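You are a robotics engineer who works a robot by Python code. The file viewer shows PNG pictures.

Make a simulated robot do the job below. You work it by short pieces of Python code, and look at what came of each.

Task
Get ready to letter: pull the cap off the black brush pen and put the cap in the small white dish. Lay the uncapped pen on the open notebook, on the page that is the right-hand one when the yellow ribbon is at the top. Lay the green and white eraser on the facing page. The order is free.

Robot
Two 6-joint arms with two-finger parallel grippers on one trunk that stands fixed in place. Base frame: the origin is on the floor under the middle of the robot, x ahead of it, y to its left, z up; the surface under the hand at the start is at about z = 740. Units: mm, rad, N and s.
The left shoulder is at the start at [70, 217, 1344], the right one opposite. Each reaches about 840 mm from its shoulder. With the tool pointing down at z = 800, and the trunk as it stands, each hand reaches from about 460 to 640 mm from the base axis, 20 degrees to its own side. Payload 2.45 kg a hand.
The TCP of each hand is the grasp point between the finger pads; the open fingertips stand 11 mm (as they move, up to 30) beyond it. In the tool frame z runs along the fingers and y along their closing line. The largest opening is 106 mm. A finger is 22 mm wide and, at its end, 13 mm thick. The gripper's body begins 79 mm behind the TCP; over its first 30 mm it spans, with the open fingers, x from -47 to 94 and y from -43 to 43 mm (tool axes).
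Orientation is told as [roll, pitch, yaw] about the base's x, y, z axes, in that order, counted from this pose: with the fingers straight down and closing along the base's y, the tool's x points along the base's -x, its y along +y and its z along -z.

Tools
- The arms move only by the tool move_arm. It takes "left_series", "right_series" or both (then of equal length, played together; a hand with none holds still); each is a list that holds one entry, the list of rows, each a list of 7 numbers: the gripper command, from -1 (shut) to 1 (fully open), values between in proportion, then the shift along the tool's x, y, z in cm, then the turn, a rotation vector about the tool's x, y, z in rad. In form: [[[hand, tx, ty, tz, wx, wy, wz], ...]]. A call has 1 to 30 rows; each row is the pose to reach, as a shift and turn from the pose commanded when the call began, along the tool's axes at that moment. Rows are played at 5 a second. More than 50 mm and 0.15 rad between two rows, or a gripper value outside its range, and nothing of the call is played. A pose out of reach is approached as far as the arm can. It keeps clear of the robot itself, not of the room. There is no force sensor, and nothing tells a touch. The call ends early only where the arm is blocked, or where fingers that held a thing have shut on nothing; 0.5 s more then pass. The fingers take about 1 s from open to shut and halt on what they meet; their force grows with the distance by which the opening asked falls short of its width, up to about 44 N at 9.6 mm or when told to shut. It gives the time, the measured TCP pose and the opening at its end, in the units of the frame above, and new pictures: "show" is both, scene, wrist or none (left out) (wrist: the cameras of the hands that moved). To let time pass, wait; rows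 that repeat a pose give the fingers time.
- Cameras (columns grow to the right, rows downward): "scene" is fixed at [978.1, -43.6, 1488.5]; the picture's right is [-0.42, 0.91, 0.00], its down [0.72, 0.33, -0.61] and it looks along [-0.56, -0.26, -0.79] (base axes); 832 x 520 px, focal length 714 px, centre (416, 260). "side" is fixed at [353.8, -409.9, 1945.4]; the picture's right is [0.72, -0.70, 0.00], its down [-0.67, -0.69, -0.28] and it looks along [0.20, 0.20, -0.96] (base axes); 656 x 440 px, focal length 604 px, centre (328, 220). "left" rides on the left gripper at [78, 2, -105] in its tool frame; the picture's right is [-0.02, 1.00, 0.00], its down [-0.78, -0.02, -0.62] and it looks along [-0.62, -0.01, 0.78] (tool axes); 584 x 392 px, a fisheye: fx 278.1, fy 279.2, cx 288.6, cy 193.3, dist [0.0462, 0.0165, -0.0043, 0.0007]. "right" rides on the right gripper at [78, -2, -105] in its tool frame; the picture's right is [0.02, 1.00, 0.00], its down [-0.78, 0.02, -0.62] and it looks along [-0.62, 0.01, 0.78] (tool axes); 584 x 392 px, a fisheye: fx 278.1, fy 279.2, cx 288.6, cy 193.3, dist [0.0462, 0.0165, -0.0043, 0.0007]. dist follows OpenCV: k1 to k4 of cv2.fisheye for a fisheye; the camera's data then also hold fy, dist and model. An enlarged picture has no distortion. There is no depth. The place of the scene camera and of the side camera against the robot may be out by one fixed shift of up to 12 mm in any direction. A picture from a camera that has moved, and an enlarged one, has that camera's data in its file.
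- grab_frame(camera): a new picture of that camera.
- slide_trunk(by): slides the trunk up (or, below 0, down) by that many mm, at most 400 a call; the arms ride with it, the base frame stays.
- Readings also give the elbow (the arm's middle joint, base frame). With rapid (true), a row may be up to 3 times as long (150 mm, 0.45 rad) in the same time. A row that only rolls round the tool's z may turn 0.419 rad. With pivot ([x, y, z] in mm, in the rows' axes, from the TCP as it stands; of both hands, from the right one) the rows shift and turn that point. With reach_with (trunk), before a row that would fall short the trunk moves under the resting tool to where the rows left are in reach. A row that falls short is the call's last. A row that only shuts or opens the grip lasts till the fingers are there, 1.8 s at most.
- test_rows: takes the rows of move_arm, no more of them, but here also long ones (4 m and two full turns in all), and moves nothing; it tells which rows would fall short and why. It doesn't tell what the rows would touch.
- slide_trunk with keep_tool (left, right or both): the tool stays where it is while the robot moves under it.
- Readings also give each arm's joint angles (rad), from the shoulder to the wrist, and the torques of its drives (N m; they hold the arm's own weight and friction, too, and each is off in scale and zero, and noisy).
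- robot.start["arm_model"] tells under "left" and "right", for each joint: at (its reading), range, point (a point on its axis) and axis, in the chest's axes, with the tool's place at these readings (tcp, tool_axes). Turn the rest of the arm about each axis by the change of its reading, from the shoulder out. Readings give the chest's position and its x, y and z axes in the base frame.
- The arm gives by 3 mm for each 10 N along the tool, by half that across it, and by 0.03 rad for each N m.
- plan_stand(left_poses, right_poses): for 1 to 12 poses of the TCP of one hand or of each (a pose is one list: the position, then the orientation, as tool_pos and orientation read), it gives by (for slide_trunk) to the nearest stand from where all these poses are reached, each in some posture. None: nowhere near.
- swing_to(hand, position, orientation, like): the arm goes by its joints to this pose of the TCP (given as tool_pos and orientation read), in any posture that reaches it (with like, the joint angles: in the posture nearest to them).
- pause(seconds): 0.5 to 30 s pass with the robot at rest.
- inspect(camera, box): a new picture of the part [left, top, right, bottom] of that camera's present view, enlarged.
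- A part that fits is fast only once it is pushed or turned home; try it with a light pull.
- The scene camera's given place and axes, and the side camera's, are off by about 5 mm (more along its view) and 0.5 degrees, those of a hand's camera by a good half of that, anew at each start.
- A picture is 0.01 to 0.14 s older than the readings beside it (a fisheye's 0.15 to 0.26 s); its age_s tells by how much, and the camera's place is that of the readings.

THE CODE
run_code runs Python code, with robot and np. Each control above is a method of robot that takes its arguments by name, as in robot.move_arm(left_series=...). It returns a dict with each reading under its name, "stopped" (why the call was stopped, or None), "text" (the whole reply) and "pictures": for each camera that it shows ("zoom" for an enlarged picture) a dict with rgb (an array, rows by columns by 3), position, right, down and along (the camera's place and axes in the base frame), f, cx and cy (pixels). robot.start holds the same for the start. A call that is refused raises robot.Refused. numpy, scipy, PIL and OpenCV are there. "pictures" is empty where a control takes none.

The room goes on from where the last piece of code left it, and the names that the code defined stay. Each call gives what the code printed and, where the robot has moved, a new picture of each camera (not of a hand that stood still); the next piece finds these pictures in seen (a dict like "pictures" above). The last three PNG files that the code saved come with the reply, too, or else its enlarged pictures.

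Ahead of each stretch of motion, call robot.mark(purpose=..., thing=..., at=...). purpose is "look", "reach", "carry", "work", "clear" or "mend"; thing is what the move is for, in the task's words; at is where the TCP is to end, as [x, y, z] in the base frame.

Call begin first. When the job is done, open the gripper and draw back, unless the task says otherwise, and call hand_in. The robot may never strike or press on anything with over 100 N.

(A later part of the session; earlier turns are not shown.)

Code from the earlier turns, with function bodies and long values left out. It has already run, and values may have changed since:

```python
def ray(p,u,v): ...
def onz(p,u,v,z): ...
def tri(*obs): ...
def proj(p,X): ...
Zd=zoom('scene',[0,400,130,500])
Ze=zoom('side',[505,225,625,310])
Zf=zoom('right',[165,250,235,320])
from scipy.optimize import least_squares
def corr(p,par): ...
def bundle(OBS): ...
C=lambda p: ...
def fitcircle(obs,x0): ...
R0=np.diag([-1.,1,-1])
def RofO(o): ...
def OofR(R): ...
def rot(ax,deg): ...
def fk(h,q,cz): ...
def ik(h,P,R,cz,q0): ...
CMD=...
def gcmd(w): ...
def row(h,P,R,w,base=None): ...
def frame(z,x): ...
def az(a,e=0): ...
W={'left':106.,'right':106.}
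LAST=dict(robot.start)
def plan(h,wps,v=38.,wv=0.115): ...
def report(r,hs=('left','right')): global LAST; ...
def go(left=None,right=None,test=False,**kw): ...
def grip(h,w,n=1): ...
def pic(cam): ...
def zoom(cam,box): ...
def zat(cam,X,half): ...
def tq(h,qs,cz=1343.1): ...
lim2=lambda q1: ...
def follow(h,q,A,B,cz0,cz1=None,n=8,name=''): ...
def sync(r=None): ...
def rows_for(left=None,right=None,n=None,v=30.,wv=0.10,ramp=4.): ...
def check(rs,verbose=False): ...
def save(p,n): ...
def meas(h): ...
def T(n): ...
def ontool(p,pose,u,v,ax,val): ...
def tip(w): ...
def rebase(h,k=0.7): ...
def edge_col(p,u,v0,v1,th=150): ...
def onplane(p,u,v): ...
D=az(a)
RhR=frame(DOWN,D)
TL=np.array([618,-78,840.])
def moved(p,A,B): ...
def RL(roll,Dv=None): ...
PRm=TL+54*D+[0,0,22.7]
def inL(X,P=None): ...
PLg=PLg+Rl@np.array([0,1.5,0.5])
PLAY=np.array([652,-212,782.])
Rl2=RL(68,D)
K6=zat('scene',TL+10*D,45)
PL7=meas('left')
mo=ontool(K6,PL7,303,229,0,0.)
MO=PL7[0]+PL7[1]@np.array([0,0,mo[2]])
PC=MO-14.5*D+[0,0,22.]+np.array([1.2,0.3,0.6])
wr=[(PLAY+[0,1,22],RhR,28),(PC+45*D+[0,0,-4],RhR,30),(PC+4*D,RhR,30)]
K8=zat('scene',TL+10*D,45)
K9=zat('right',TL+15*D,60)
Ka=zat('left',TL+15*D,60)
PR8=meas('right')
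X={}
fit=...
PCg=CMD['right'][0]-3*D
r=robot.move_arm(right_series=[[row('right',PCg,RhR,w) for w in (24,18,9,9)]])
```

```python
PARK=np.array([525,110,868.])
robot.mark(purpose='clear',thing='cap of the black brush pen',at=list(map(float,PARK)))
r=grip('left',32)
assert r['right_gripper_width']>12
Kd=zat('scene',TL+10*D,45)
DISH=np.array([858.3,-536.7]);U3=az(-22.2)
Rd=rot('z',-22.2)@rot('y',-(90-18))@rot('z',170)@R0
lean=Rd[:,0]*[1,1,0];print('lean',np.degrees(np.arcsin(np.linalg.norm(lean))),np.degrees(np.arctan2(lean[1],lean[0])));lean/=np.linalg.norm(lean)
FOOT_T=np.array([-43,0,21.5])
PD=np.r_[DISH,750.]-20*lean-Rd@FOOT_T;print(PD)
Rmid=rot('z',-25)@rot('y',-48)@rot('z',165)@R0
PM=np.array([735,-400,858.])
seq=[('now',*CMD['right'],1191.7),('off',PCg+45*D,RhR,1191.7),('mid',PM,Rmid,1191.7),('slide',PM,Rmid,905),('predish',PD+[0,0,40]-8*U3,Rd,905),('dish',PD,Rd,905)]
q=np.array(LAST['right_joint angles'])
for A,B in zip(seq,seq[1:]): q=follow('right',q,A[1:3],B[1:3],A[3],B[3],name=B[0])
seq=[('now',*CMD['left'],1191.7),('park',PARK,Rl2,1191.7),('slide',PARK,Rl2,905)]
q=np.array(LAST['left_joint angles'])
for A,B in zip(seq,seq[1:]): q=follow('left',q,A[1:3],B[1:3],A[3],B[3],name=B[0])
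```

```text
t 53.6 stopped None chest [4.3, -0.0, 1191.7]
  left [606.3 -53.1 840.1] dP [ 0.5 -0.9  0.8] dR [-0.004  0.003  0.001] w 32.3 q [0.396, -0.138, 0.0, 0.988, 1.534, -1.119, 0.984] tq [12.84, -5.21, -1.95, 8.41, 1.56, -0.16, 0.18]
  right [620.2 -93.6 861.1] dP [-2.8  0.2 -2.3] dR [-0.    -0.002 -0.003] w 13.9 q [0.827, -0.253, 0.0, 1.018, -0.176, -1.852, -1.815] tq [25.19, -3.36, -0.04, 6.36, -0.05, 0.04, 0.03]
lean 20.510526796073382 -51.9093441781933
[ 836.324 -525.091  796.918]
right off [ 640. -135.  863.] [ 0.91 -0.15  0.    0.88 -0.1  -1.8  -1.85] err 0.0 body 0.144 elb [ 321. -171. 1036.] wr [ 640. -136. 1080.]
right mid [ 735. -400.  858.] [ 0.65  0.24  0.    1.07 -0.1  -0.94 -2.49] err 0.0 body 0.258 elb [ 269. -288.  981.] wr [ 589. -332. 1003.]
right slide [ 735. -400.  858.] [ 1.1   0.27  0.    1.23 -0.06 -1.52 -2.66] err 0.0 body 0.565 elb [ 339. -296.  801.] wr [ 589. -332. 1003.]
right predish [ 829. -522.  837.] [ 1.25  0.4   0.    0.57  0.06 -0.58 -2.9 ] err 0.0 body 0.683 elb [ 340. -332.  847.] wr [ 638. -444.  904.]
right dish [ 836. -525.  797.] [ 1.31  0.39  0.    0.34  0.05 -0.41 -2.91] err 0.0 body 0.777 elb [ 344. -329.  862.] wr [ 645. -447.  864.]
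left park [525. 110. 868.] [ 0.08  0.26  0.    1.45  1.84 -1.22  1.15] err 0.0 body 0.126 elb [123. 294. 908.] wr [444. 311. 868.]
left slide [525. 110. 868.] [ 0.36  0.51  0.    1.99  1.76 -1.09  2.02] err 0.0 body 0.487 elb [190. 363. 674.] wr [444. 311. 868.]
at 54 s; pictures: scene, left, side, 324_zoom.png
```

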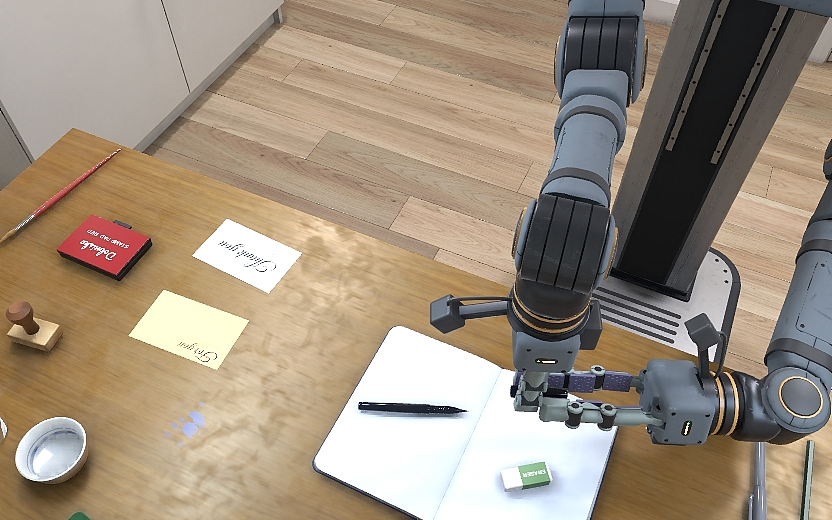

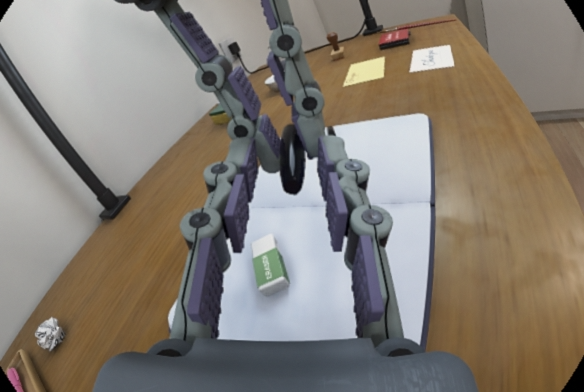

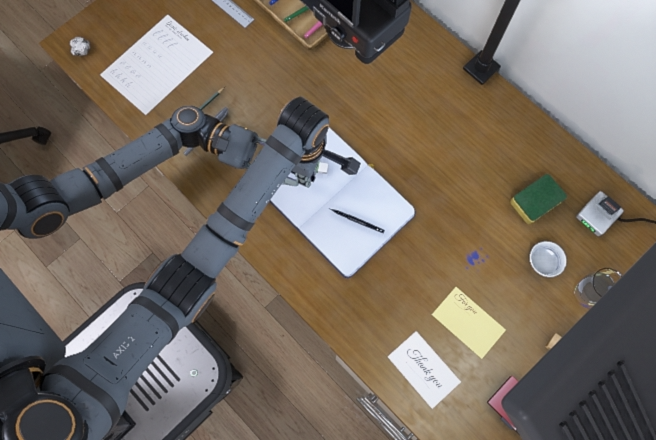

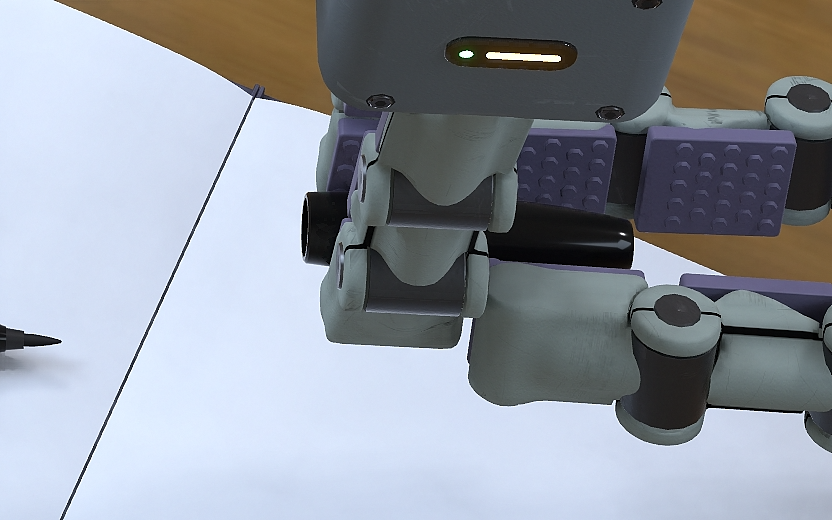

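```python
wr=[(PCg+45*D,RhR,9),(PM,Rmid,9)]
wl=[(PLg-50*D,Rl2,36),(PARK,Rl2,106)]
check(rows_for(right=wr,left=wl,n=16))
robot.mark(purpose='carry',thing='cap of the black brush pen',at=list(map(float,PD)))
r=go(right=wr,left=wl,n=16)
assert r['right_gripper_width']>12
r=robot.slide_trunk(by=-290,keep_tool='both')
report(r);print(r['text'][-260:])
D1=zat('scene',PM+20*Rmid[:,2],45)
D2=zat('right',np.r_[DISH,760],70)
D3=zat('left',PM+20*Rmid[:,2],35)
```

```text
left 16 rows; body margin [0.11 0.13 0.14 0.16 0.18 0.2  0.22 0.25 0.27 0.29 0.32 0.35 0.39 0.42
 0.44 0.46] ik err 0.0 q6 min -1.22 last q [ 0.08  0.26  0.    1.45  1.84 -1.22  1.15]
right 16 rows; body margin [0.16 0.22 0.26 0.3  0.33 0.36 0.39 0.42 0.44 0.47 0.48 0.49 0.51 0.53
 0.54 0.55] ik err 0.0 q6 min -1.82 last q [ 0.65  0.24  0.    1.07 -0.1  -0.94 -2.49]
t 57.1 stopped None chest [4.0, 0.5, 1189.5]
  left [525.6 108.  870.1] dP [ 0.6 -2.   2.1] dR [-0.003  0.001 -0.   ] w 106.1 q [0.068, 0.264, 0.0, 1.477, 1.847, -1.21, 1.162] tq [9.58, 1.17, -1.91, 7.93, 1.69, 0.02, 0.13]
  right [ 732.  -401.3  857.1] dP [-3.  -1.3 -0.9] dR [-0.     0.003  0.001] w 13.9 q [0.628, 0.253, 0.0, 1.114, -0.084, -0.96, -2.491] tq [23.28, 2.79, -0.08, 7.72, -0.66, 0.94, 0.08]
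t 61.8 stopped None chest [2.5, 0.5, 899.5]
  left [525.7 108.1 870.2] dP [ 0.7 -1.9  2.2] dR [-0.004  0.003  0.001] w 106.1 q [0.372, 0.518, 0.0, 2.011, 1.756, -1.087, 2.049] tq [11.1, 3.25, -1.88, 6.15, 1.05, 1.35, 0.12]
  right [ 731.9 -402.   858.4] dP [-3.1 -2.   0.4] dR [ 0.001  0.004 -0.   ] w 13.9 q [1.1, 0.278, 0.0, 1.257, -0.052, -1.552, -2.66] tq [26.39, 1.94, 0.01, 5.9, -0.3, 1.0, -0.04]
2, -2.66]
right_joint torques: [26.39, 1.94, 0.01, 5.9, -0.3, 1.0, -0.04]
right_elbow: [337.0, -296.3, 797.7]
trunk travel left (down, up): [-374.0, 566.0]
chest position: [2.5, 0.5, 899.5]
chest axes: [[1.0, 0.0, -0.0038], [0.0, 1.0, 0.0], [0.0038, 0.0, 1.0]]
at 62 s; pictures: scene, right, left, side, 330_zoom.png, 332_zoom.png, 334_zoom.png
```

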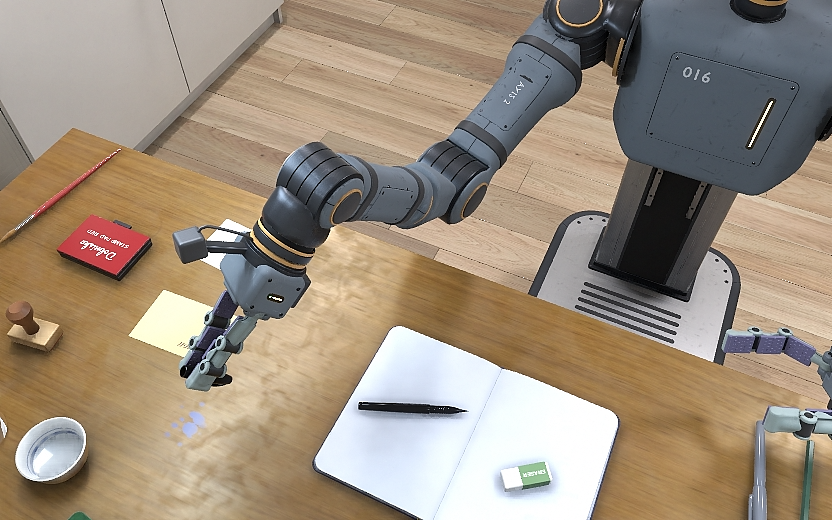

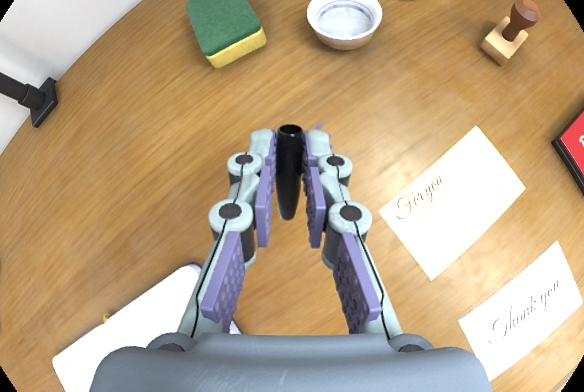

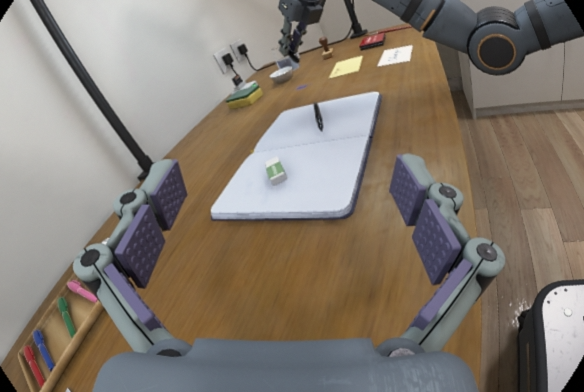

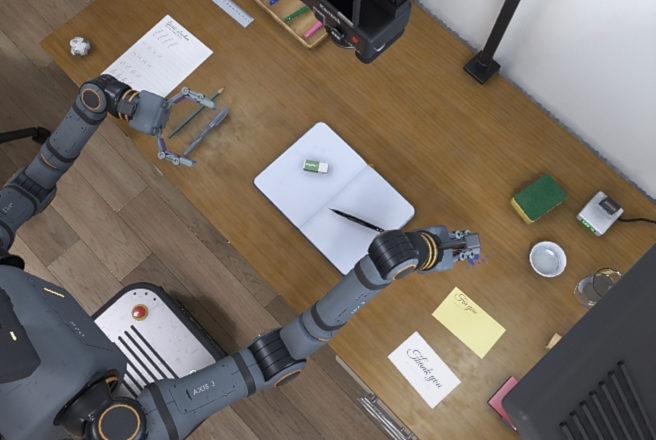

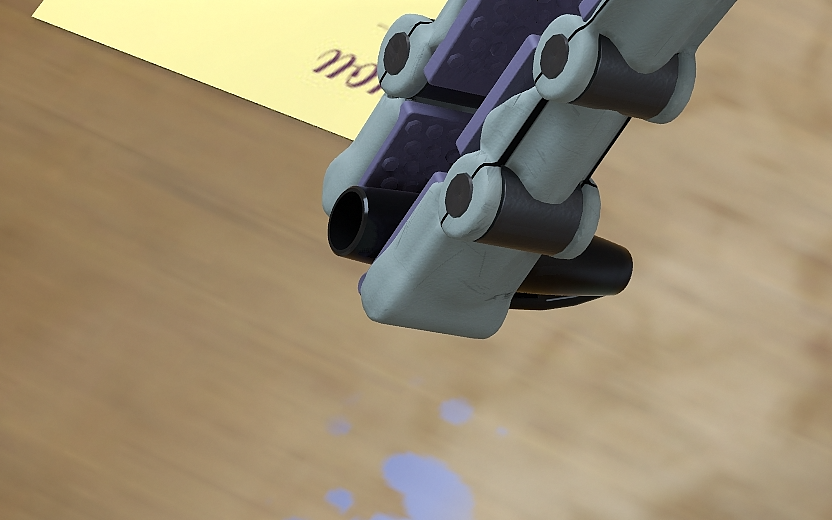

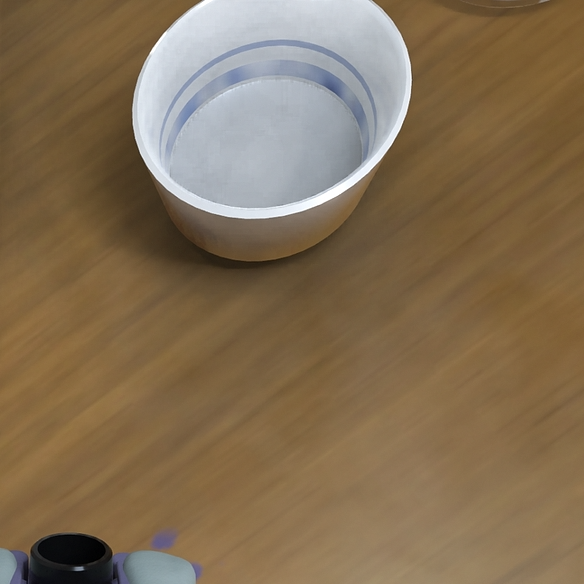

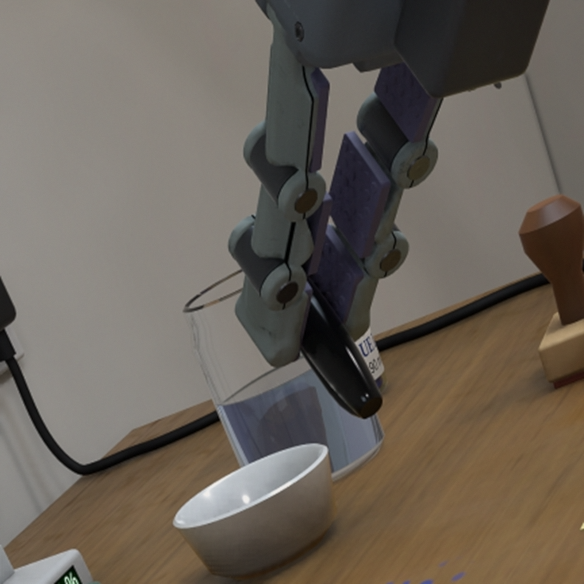

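```python
PR9=meas('right')
print('cap',ontool(D1,PR9,347,223,1,0),ontool(D1,PR9,627,268,1,0))
rim=[(C(Zd),[(80,305),(320,89),(447,200),(200,422),(130,185),(390,340)]),(C(Ze),[(147,170),(232,85),(335,185),(250,268)]),(C(D2),[(132,115),(255,219),(412,75),(160,38),(370,172)])]
print(fitcircle(rim,[850,-520,770,38]))
print(fitcircle([(C(Zd),[(172,330),(345,173),(230,220),(420,200)]),(C(Ze),[(220,122),(291,195),(270,142)]),(C(D2),[(170,165),(275,78),(362,145),(205,103),(335,95)])],[850,-520,745,30]))
Rd=rot('z',-22.2)@rot('y',-(90-16))@rot('z',172)@R0
lean=Rd[:,0]*[1,1,0];lean/=np.linalg.norm(lean)
PD=np.r_[DISH,750.]-20*lean-Rd@FOOT_T;print(PD)
rebase('right',0.6)
wr=[(PD+[0,0,36]-3*U3,Rd,9)]
check(rows_for(right=wr+[(PD,Rd,9)]));go(right=wr+[(PD+4*U3,Rd,9)],test=True)
robot.mark(purpose='carry',thing='cap of the black brush pen',at=list(map(float,PD)))
r=go(right=wr,n=11)
D4=zat('scene',np.r_[DISH,780],55)
D5=zat('right',np.r_[DISH,770],80)
D6=zat('side',np.r_[DISH,780],40)
```

```text
cap [14.8  0.  19.4] [-42.9   0.   18.5]
(array([ 858.574, -535.536,  772.346,   36.035]), np.float64(1.3946132832522977))
(array([ 858.458, -535.302,  751.946,   26.6  ]), np.float64(1.6061980072298354))
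[ 834.707 -523.723  796.858]
right 9 rows; body margin [0.69 0.73 0.76 0.78 0.79 0.79 0.79 0.78 0.78] ik err 0.0 q6 min -1.43 last q [ 1.23  0.39  0.    0.47  0.05 -0.43 -2.92]
TEST 9 every row is in reach
t 64.4 stopped None chest [2.4, 0.1, 899.9]
  right [ 830.9 -521.2  832.3] dP [-1.   1.4 -0.6] dR [ 0.002 -0.002  0.006] w 13.9 q [1.196, 0.407, 0.0, 0.649, 0.07, -0.576, -2.916] tq [27.51, 2.44, -0.12, 8.07, -0.03, 1.23, -0.06]
at 64 s; pictures: scene, right, side, 340_zoom.png, 342_zoom.png, 344_zoom.png
```

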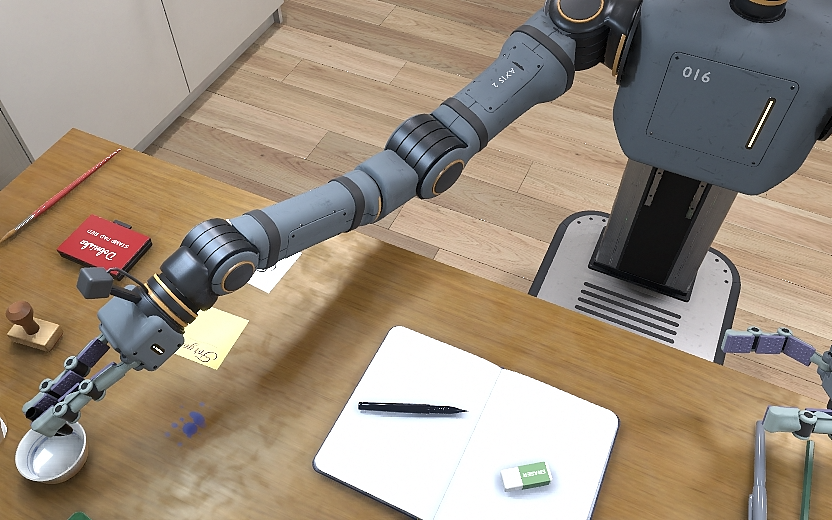

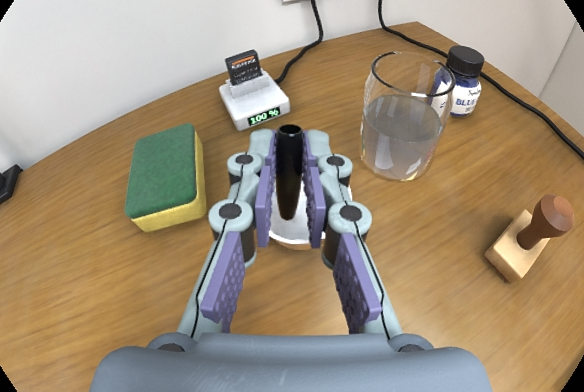

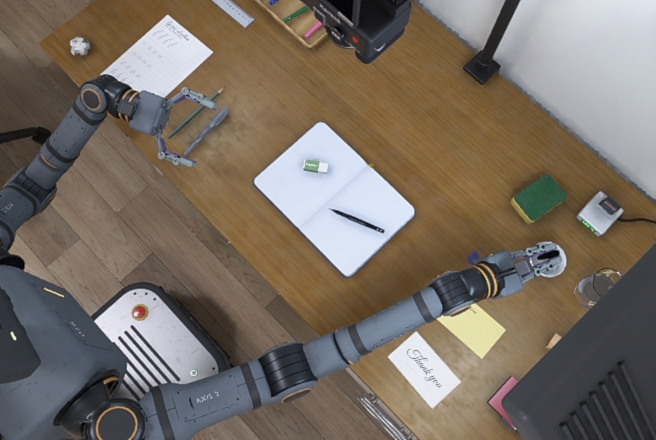

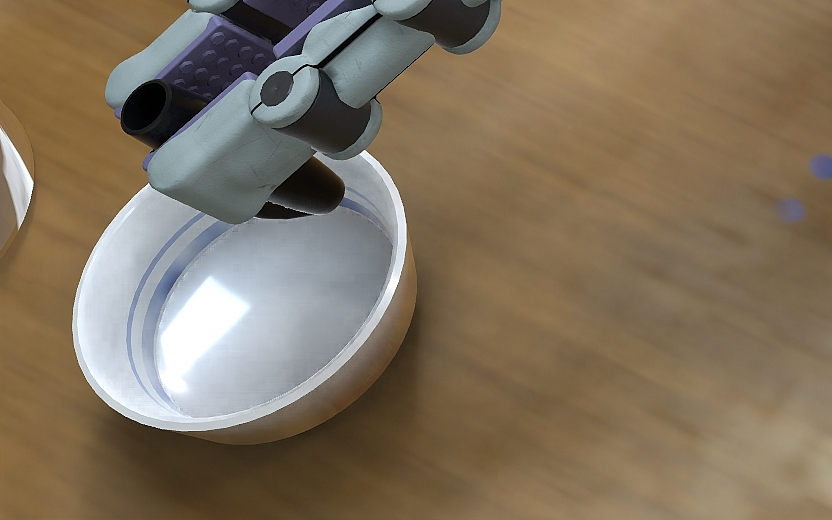

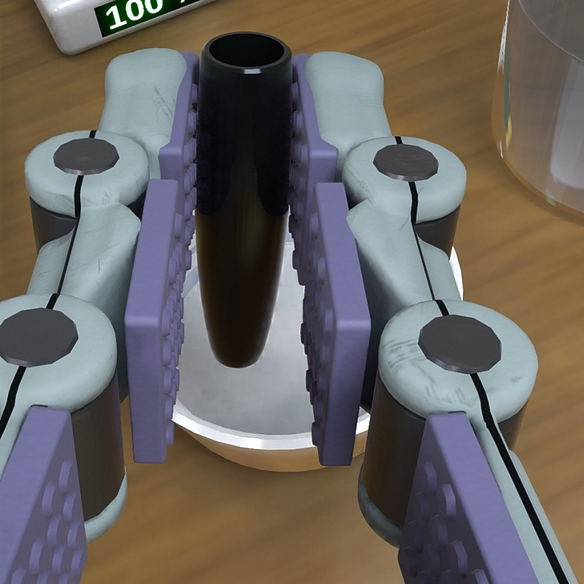

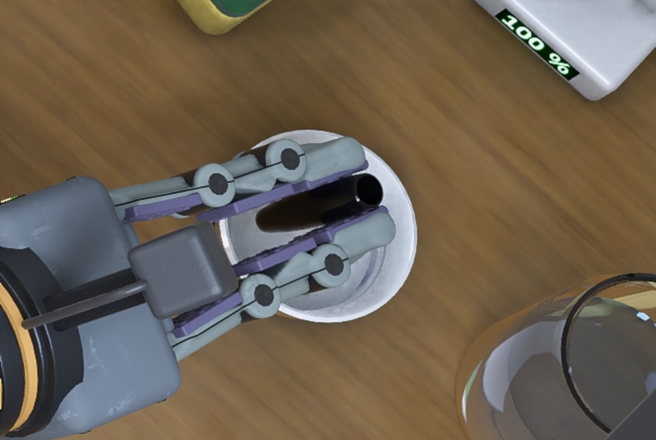

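```python
PRa=meas('right')
ft,e=tri((C(D4),331,196),(C(D6),267,218));mt,e2=tri((C(D4),146,108),(C(D6),368,191));print(ft,e,inL(ft,PRa),mt,e2,inL(mt,PRa),np.linalg.norm(mt-ft))
rf=fitcircle(rim[:2],[850,-520,770,38]);print(rf)
def depth(p,rimpts,flo):
    A=np.array([onz(p,u,v,770.)[:2] for u,v in rimpts]);s=least_squares(lambda x:np.linalg.norm(A-x[:2],axis=1)-x[2],[858,-536,36]).x
    f=least_squares(lambda x:[np.linalg.norm(onz(p,u,v,x[0])[:2]-s[:2])-x[1] for u,v in flo],[747,28]);return s,f.x,np.abs(f.fun).max()
print(depth(*rim[0],[(172,330),(345,173),(230,220),(420,200),(190,392)]))
print(depth(*rim[1],[(220,122),(291,195),(270,142),(160,150),(270,243)]))
print(depth(*rim[2],[(170,165),(275,78),(362,145),(205,103),(335,95)]))
print('model foot',PRa[0]+PRa[1]@FOOT_T)
```

```text
[ 838.6 -519.4  789.4] [0.6, 0.6] [-39.7   1.1  18. ] [ 849.4 -533.4  841.9] [0.0, 0.0] [15.7  2.3 18.2] 55.39756312329992
(array([ 858.233, -536.402,  770.442,   36.158]), np.float64(0.2457791195056842))
(array([ 858.134, -536.676,   36.141]), array([747.453,  27.566]), np.float64(0.28884825023130034))
(array([ 858.467, -536.483,   36.23 ]), array([748.587,  27.394]), np.float64(0.7190110618721519))
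(array([ 861.25 , -537.377,   36.533]), array([748.009,  27.457]), np.float64(0.35429123203691404))
model foot [ 841.492 -518.878  785.463]
at 64 s; pictures: none, as the robot has not moved
```

```python
PD=CMD['right'][0]+np.array([7.3,-1.8,-35.7])
check(rows_for(right=[(PD,Rd,9)],n=6))
robot.mark(purpose='carry',thing='cap of the black brush pen',at=list(map(float,PD)))
r=go(right=[(PD+[-1.5,0.3,17],Rd,9),(PD,Rd,9)],n=6)
D7=zat('scene',np.r_[DISH,770],55)
D8=zat('right',np.r_[DISH,760],80)
D9=zat('side',np.r_[DISH,770],40)
```

```text
right 6 rows; body margin [0.79 0.78 0.78 0.78 0.77 0.77] ik err 0.0 q6 min -0.52 last q [ 1.31  0.38  0.    0.33  0.03 -0.37 -2.94]
t 66.4 stopped None chest [2.4, 0.1, 899.9]
  right [ 839.9 -525.4  796.7] dP [ 0.7 -1.  -0.5] dR [ 0.003 -0.     0.007] w 13.9 q [1.272, 0.389, 0.0, 0.405, 0.058, -0.401, -2.941] tq [28.08, 2.06, -0.09, 8.09, -0.12, 1.14, 0.08]
at 66 s; pictures: scene, right, side, 349_zoom.png, 351_zoom.png, 353_zoom.png
```

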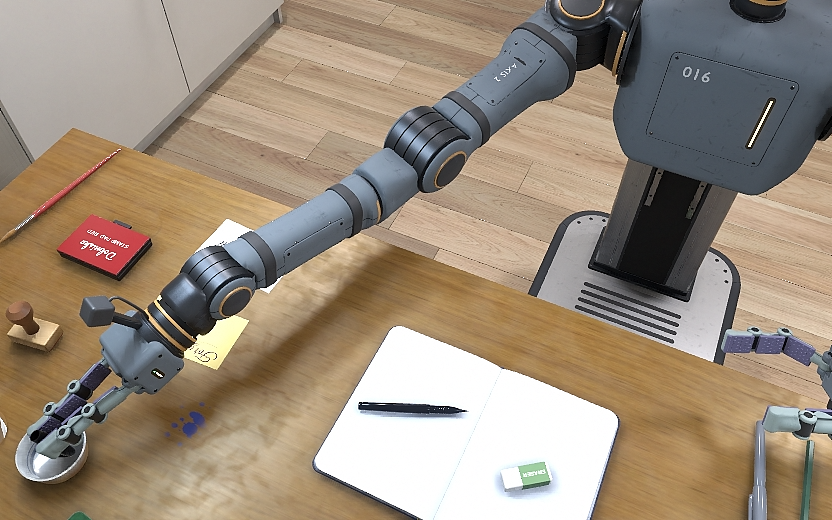

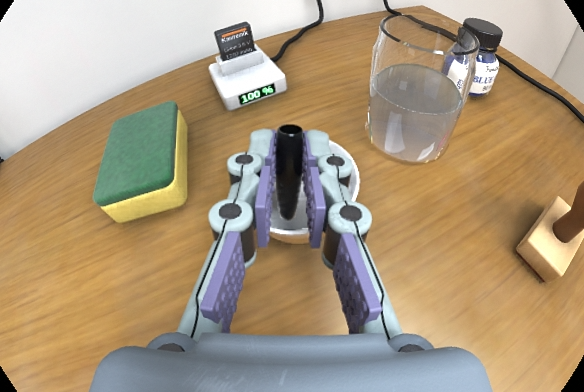

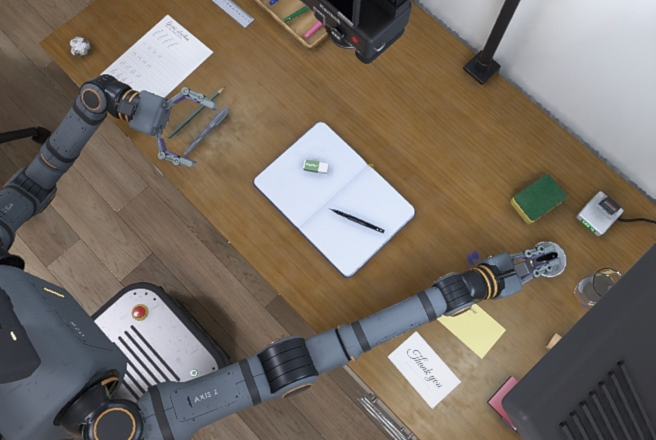

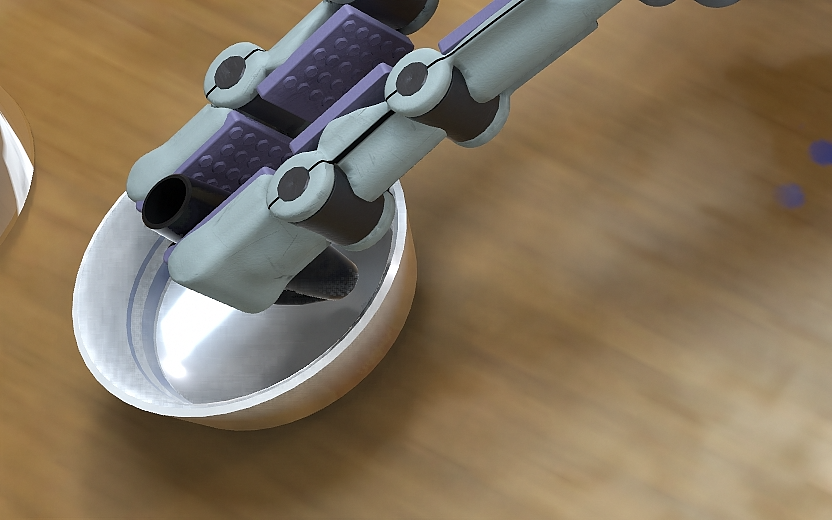

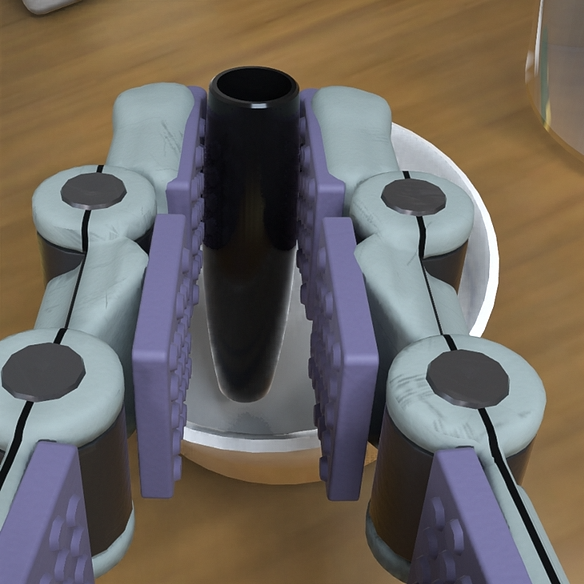

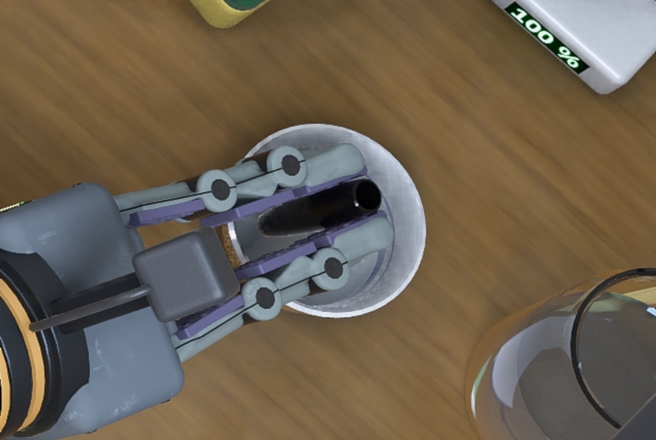

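```python
mt2,e2=tri((C(D7),166,201),(C(D9),367,195));print('foot',mt2-57.7*(mt-ft)/np.linalg.norm(mt-ft),e2)
robot.mark(purpose='clear',thing='cap of the black brush pen',at=[700,-450,890])
r=grip('right',36)
E1=zat('scene',np.r_[DISH,770],55)
E2=zat('right',np.r_[DISH,760],80)
```

```text
foot [ 848.951 -522.518  751.718] [0.0, 0.0]
t 67.2 stopped None chest [2.4, 0.1, 899.9]
  left [525.5 107.7 869.9] dP [ 0.5 -2.3  1.9] dR [-0.004  0.002  0.002] w 106.1 q [0.37, 0.518, 0.0, 2.011, 1.756, -1.086, 2.046] tq [10.92, 2.74, -1.87, 5.7, 1.08, 1.27, 0.15]
  right [ 839.5 -525.4  797. ] dP [ 0.3 -1.  -0.2] dR [0.004 0.002 0.002] w 35.8 q [1.267, 0.391, 0.0, 0.414, 0.058, -0.41, -2.941] tq [28.48, 1.73, -0.03, 7.91, -0.1, 1.23, 0.04]
at 67 s; pictures: scene, right, side, 357_zoom.png, 359_zoom.png
```

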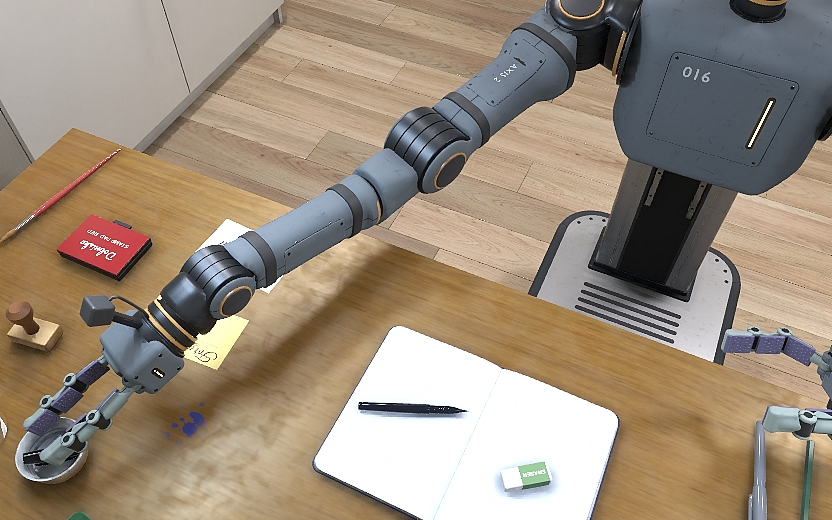

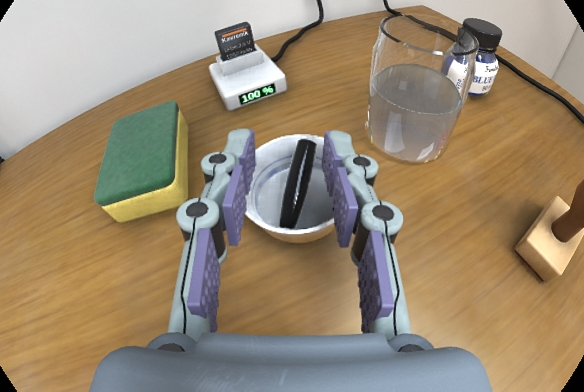

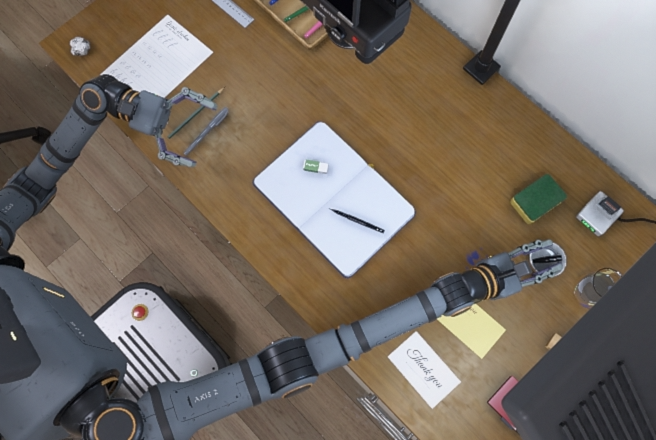

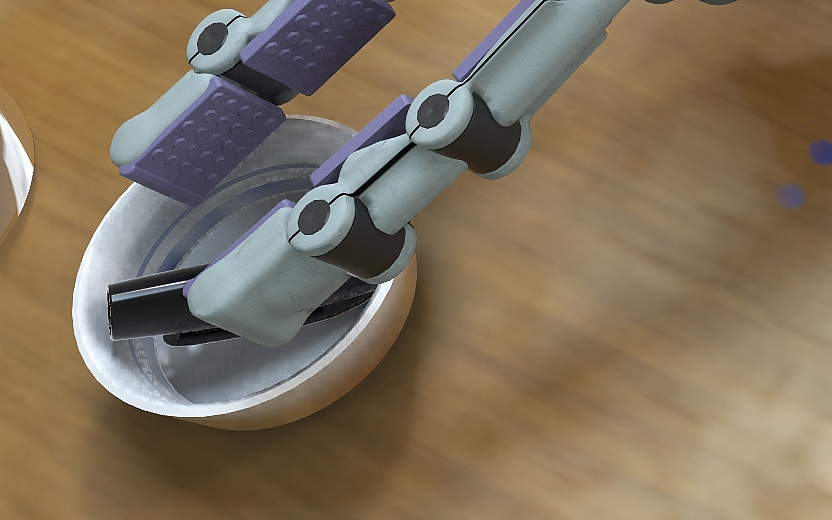

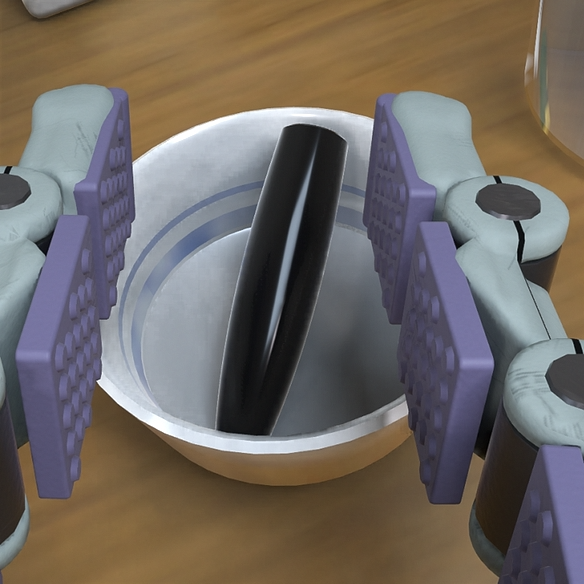

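```python
Rend=rot('z',-20)@rot('y',-64)@rot('z',170)@R0
PEND=np.array([745,-470,895.])
wr=[(PD-22*U3+[0,0,38],Rd,42),(PEND,Rend,106)]
check(rows_for(right=wr,n=8))
q=follow('right',np.array(LAST['right_joint angles']),CMD['right'],(PEND,Rend),899.9)
robot.mark(purpose='clear',thing='cap of the black brush pen',at=list(map(float,PEND)))
r=go(right=wr,n=8)
F1=zoom('scene',[0,400,130,500]);F2=zoom('side',[505,225,625,310]);F3=zoom('side',[240,110,430,290])
```

```text
right 8 rows; body margin [0.78 0.8  0.81 0.82 0.83 0.84 0.85 0.85] ik err 0.0 q6 min -1.22 last q [ 1.03  0.46  0.    1.28  0.16 -1.22 -2.84]
right  [ 745. -470.  895.] [ 1.03  0.46  0.    1.28  0.16 -1.22 -2.84] err 0.0 body 0.788 elb [ 314. -349.  789.] wr [ 562. -403.  990.]
t 70.1 stopped None chest [2.1, 0.2, 899.9]
  right [ 743.5 -469.5  894.1] dP [-1.5  0.5 -0.9] dR [ 0.002 -0.004  0.002] w 105.5 q [1.011, 0.473, 0.0, 1.307, 0.171, -1.225, -2.826] tq [25.08, 2.71, -0.19, 5.89, -0.38, 1.17, -0.01]
at 70 s; pictures: scene, right, side, 363_zoom.png, 364_zoom.png, 365_zoom.png
```

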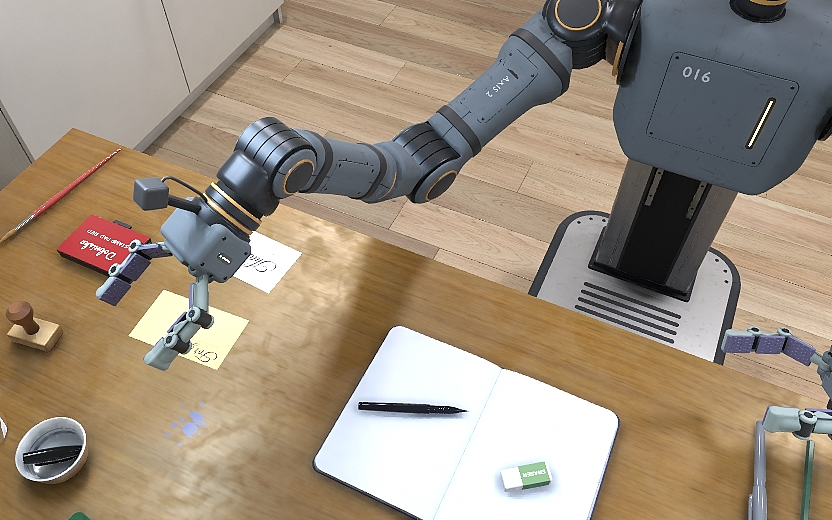

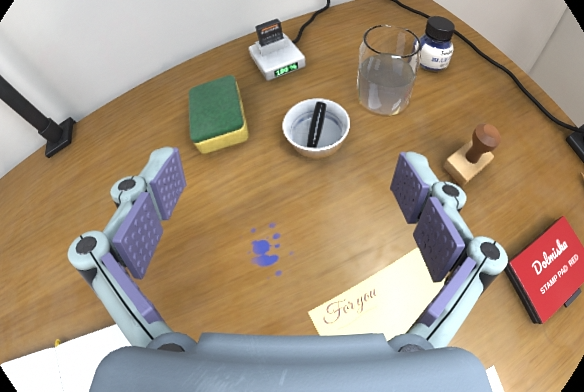

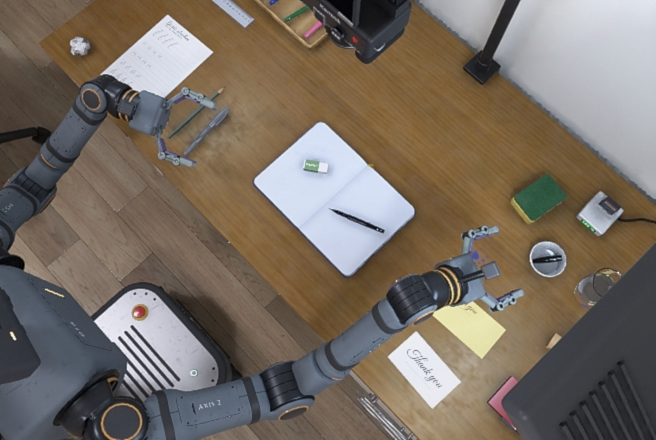

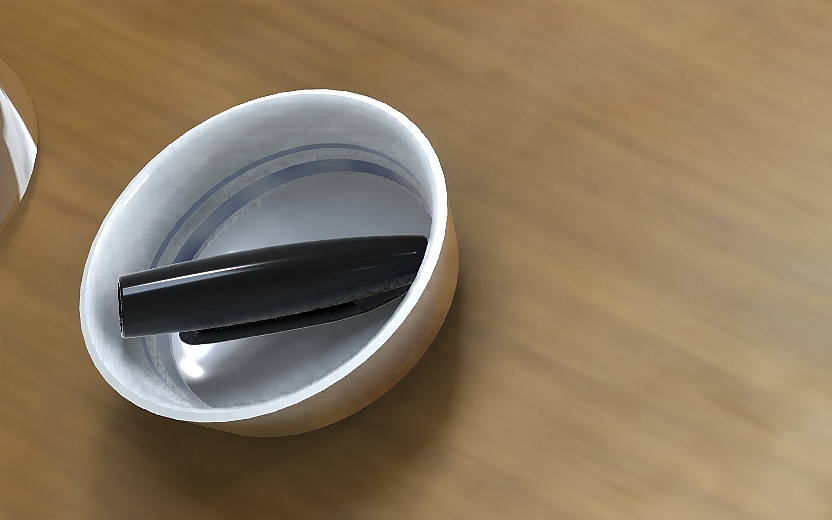

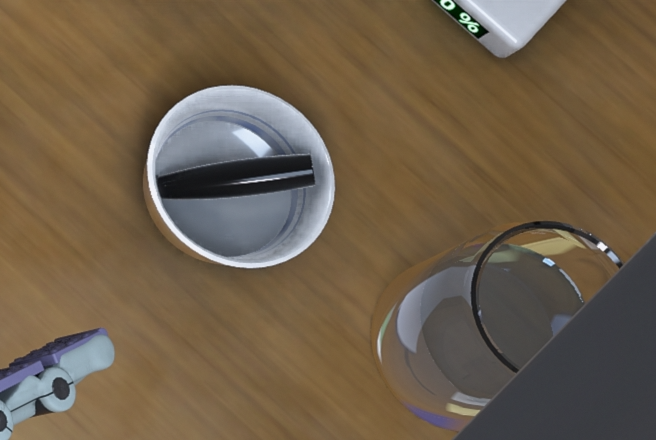

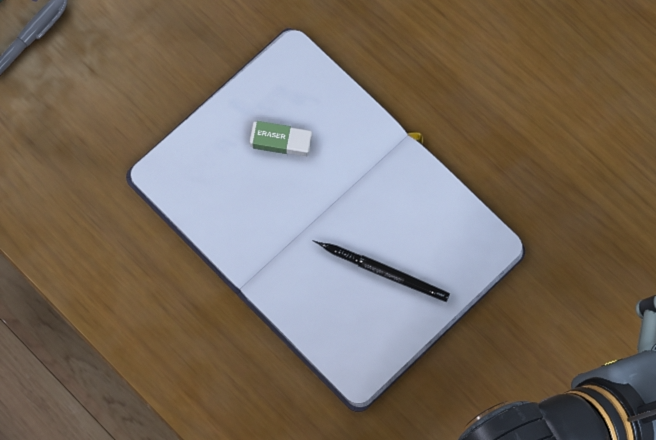

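Request:
hand_in()

```text
Handed in.
```

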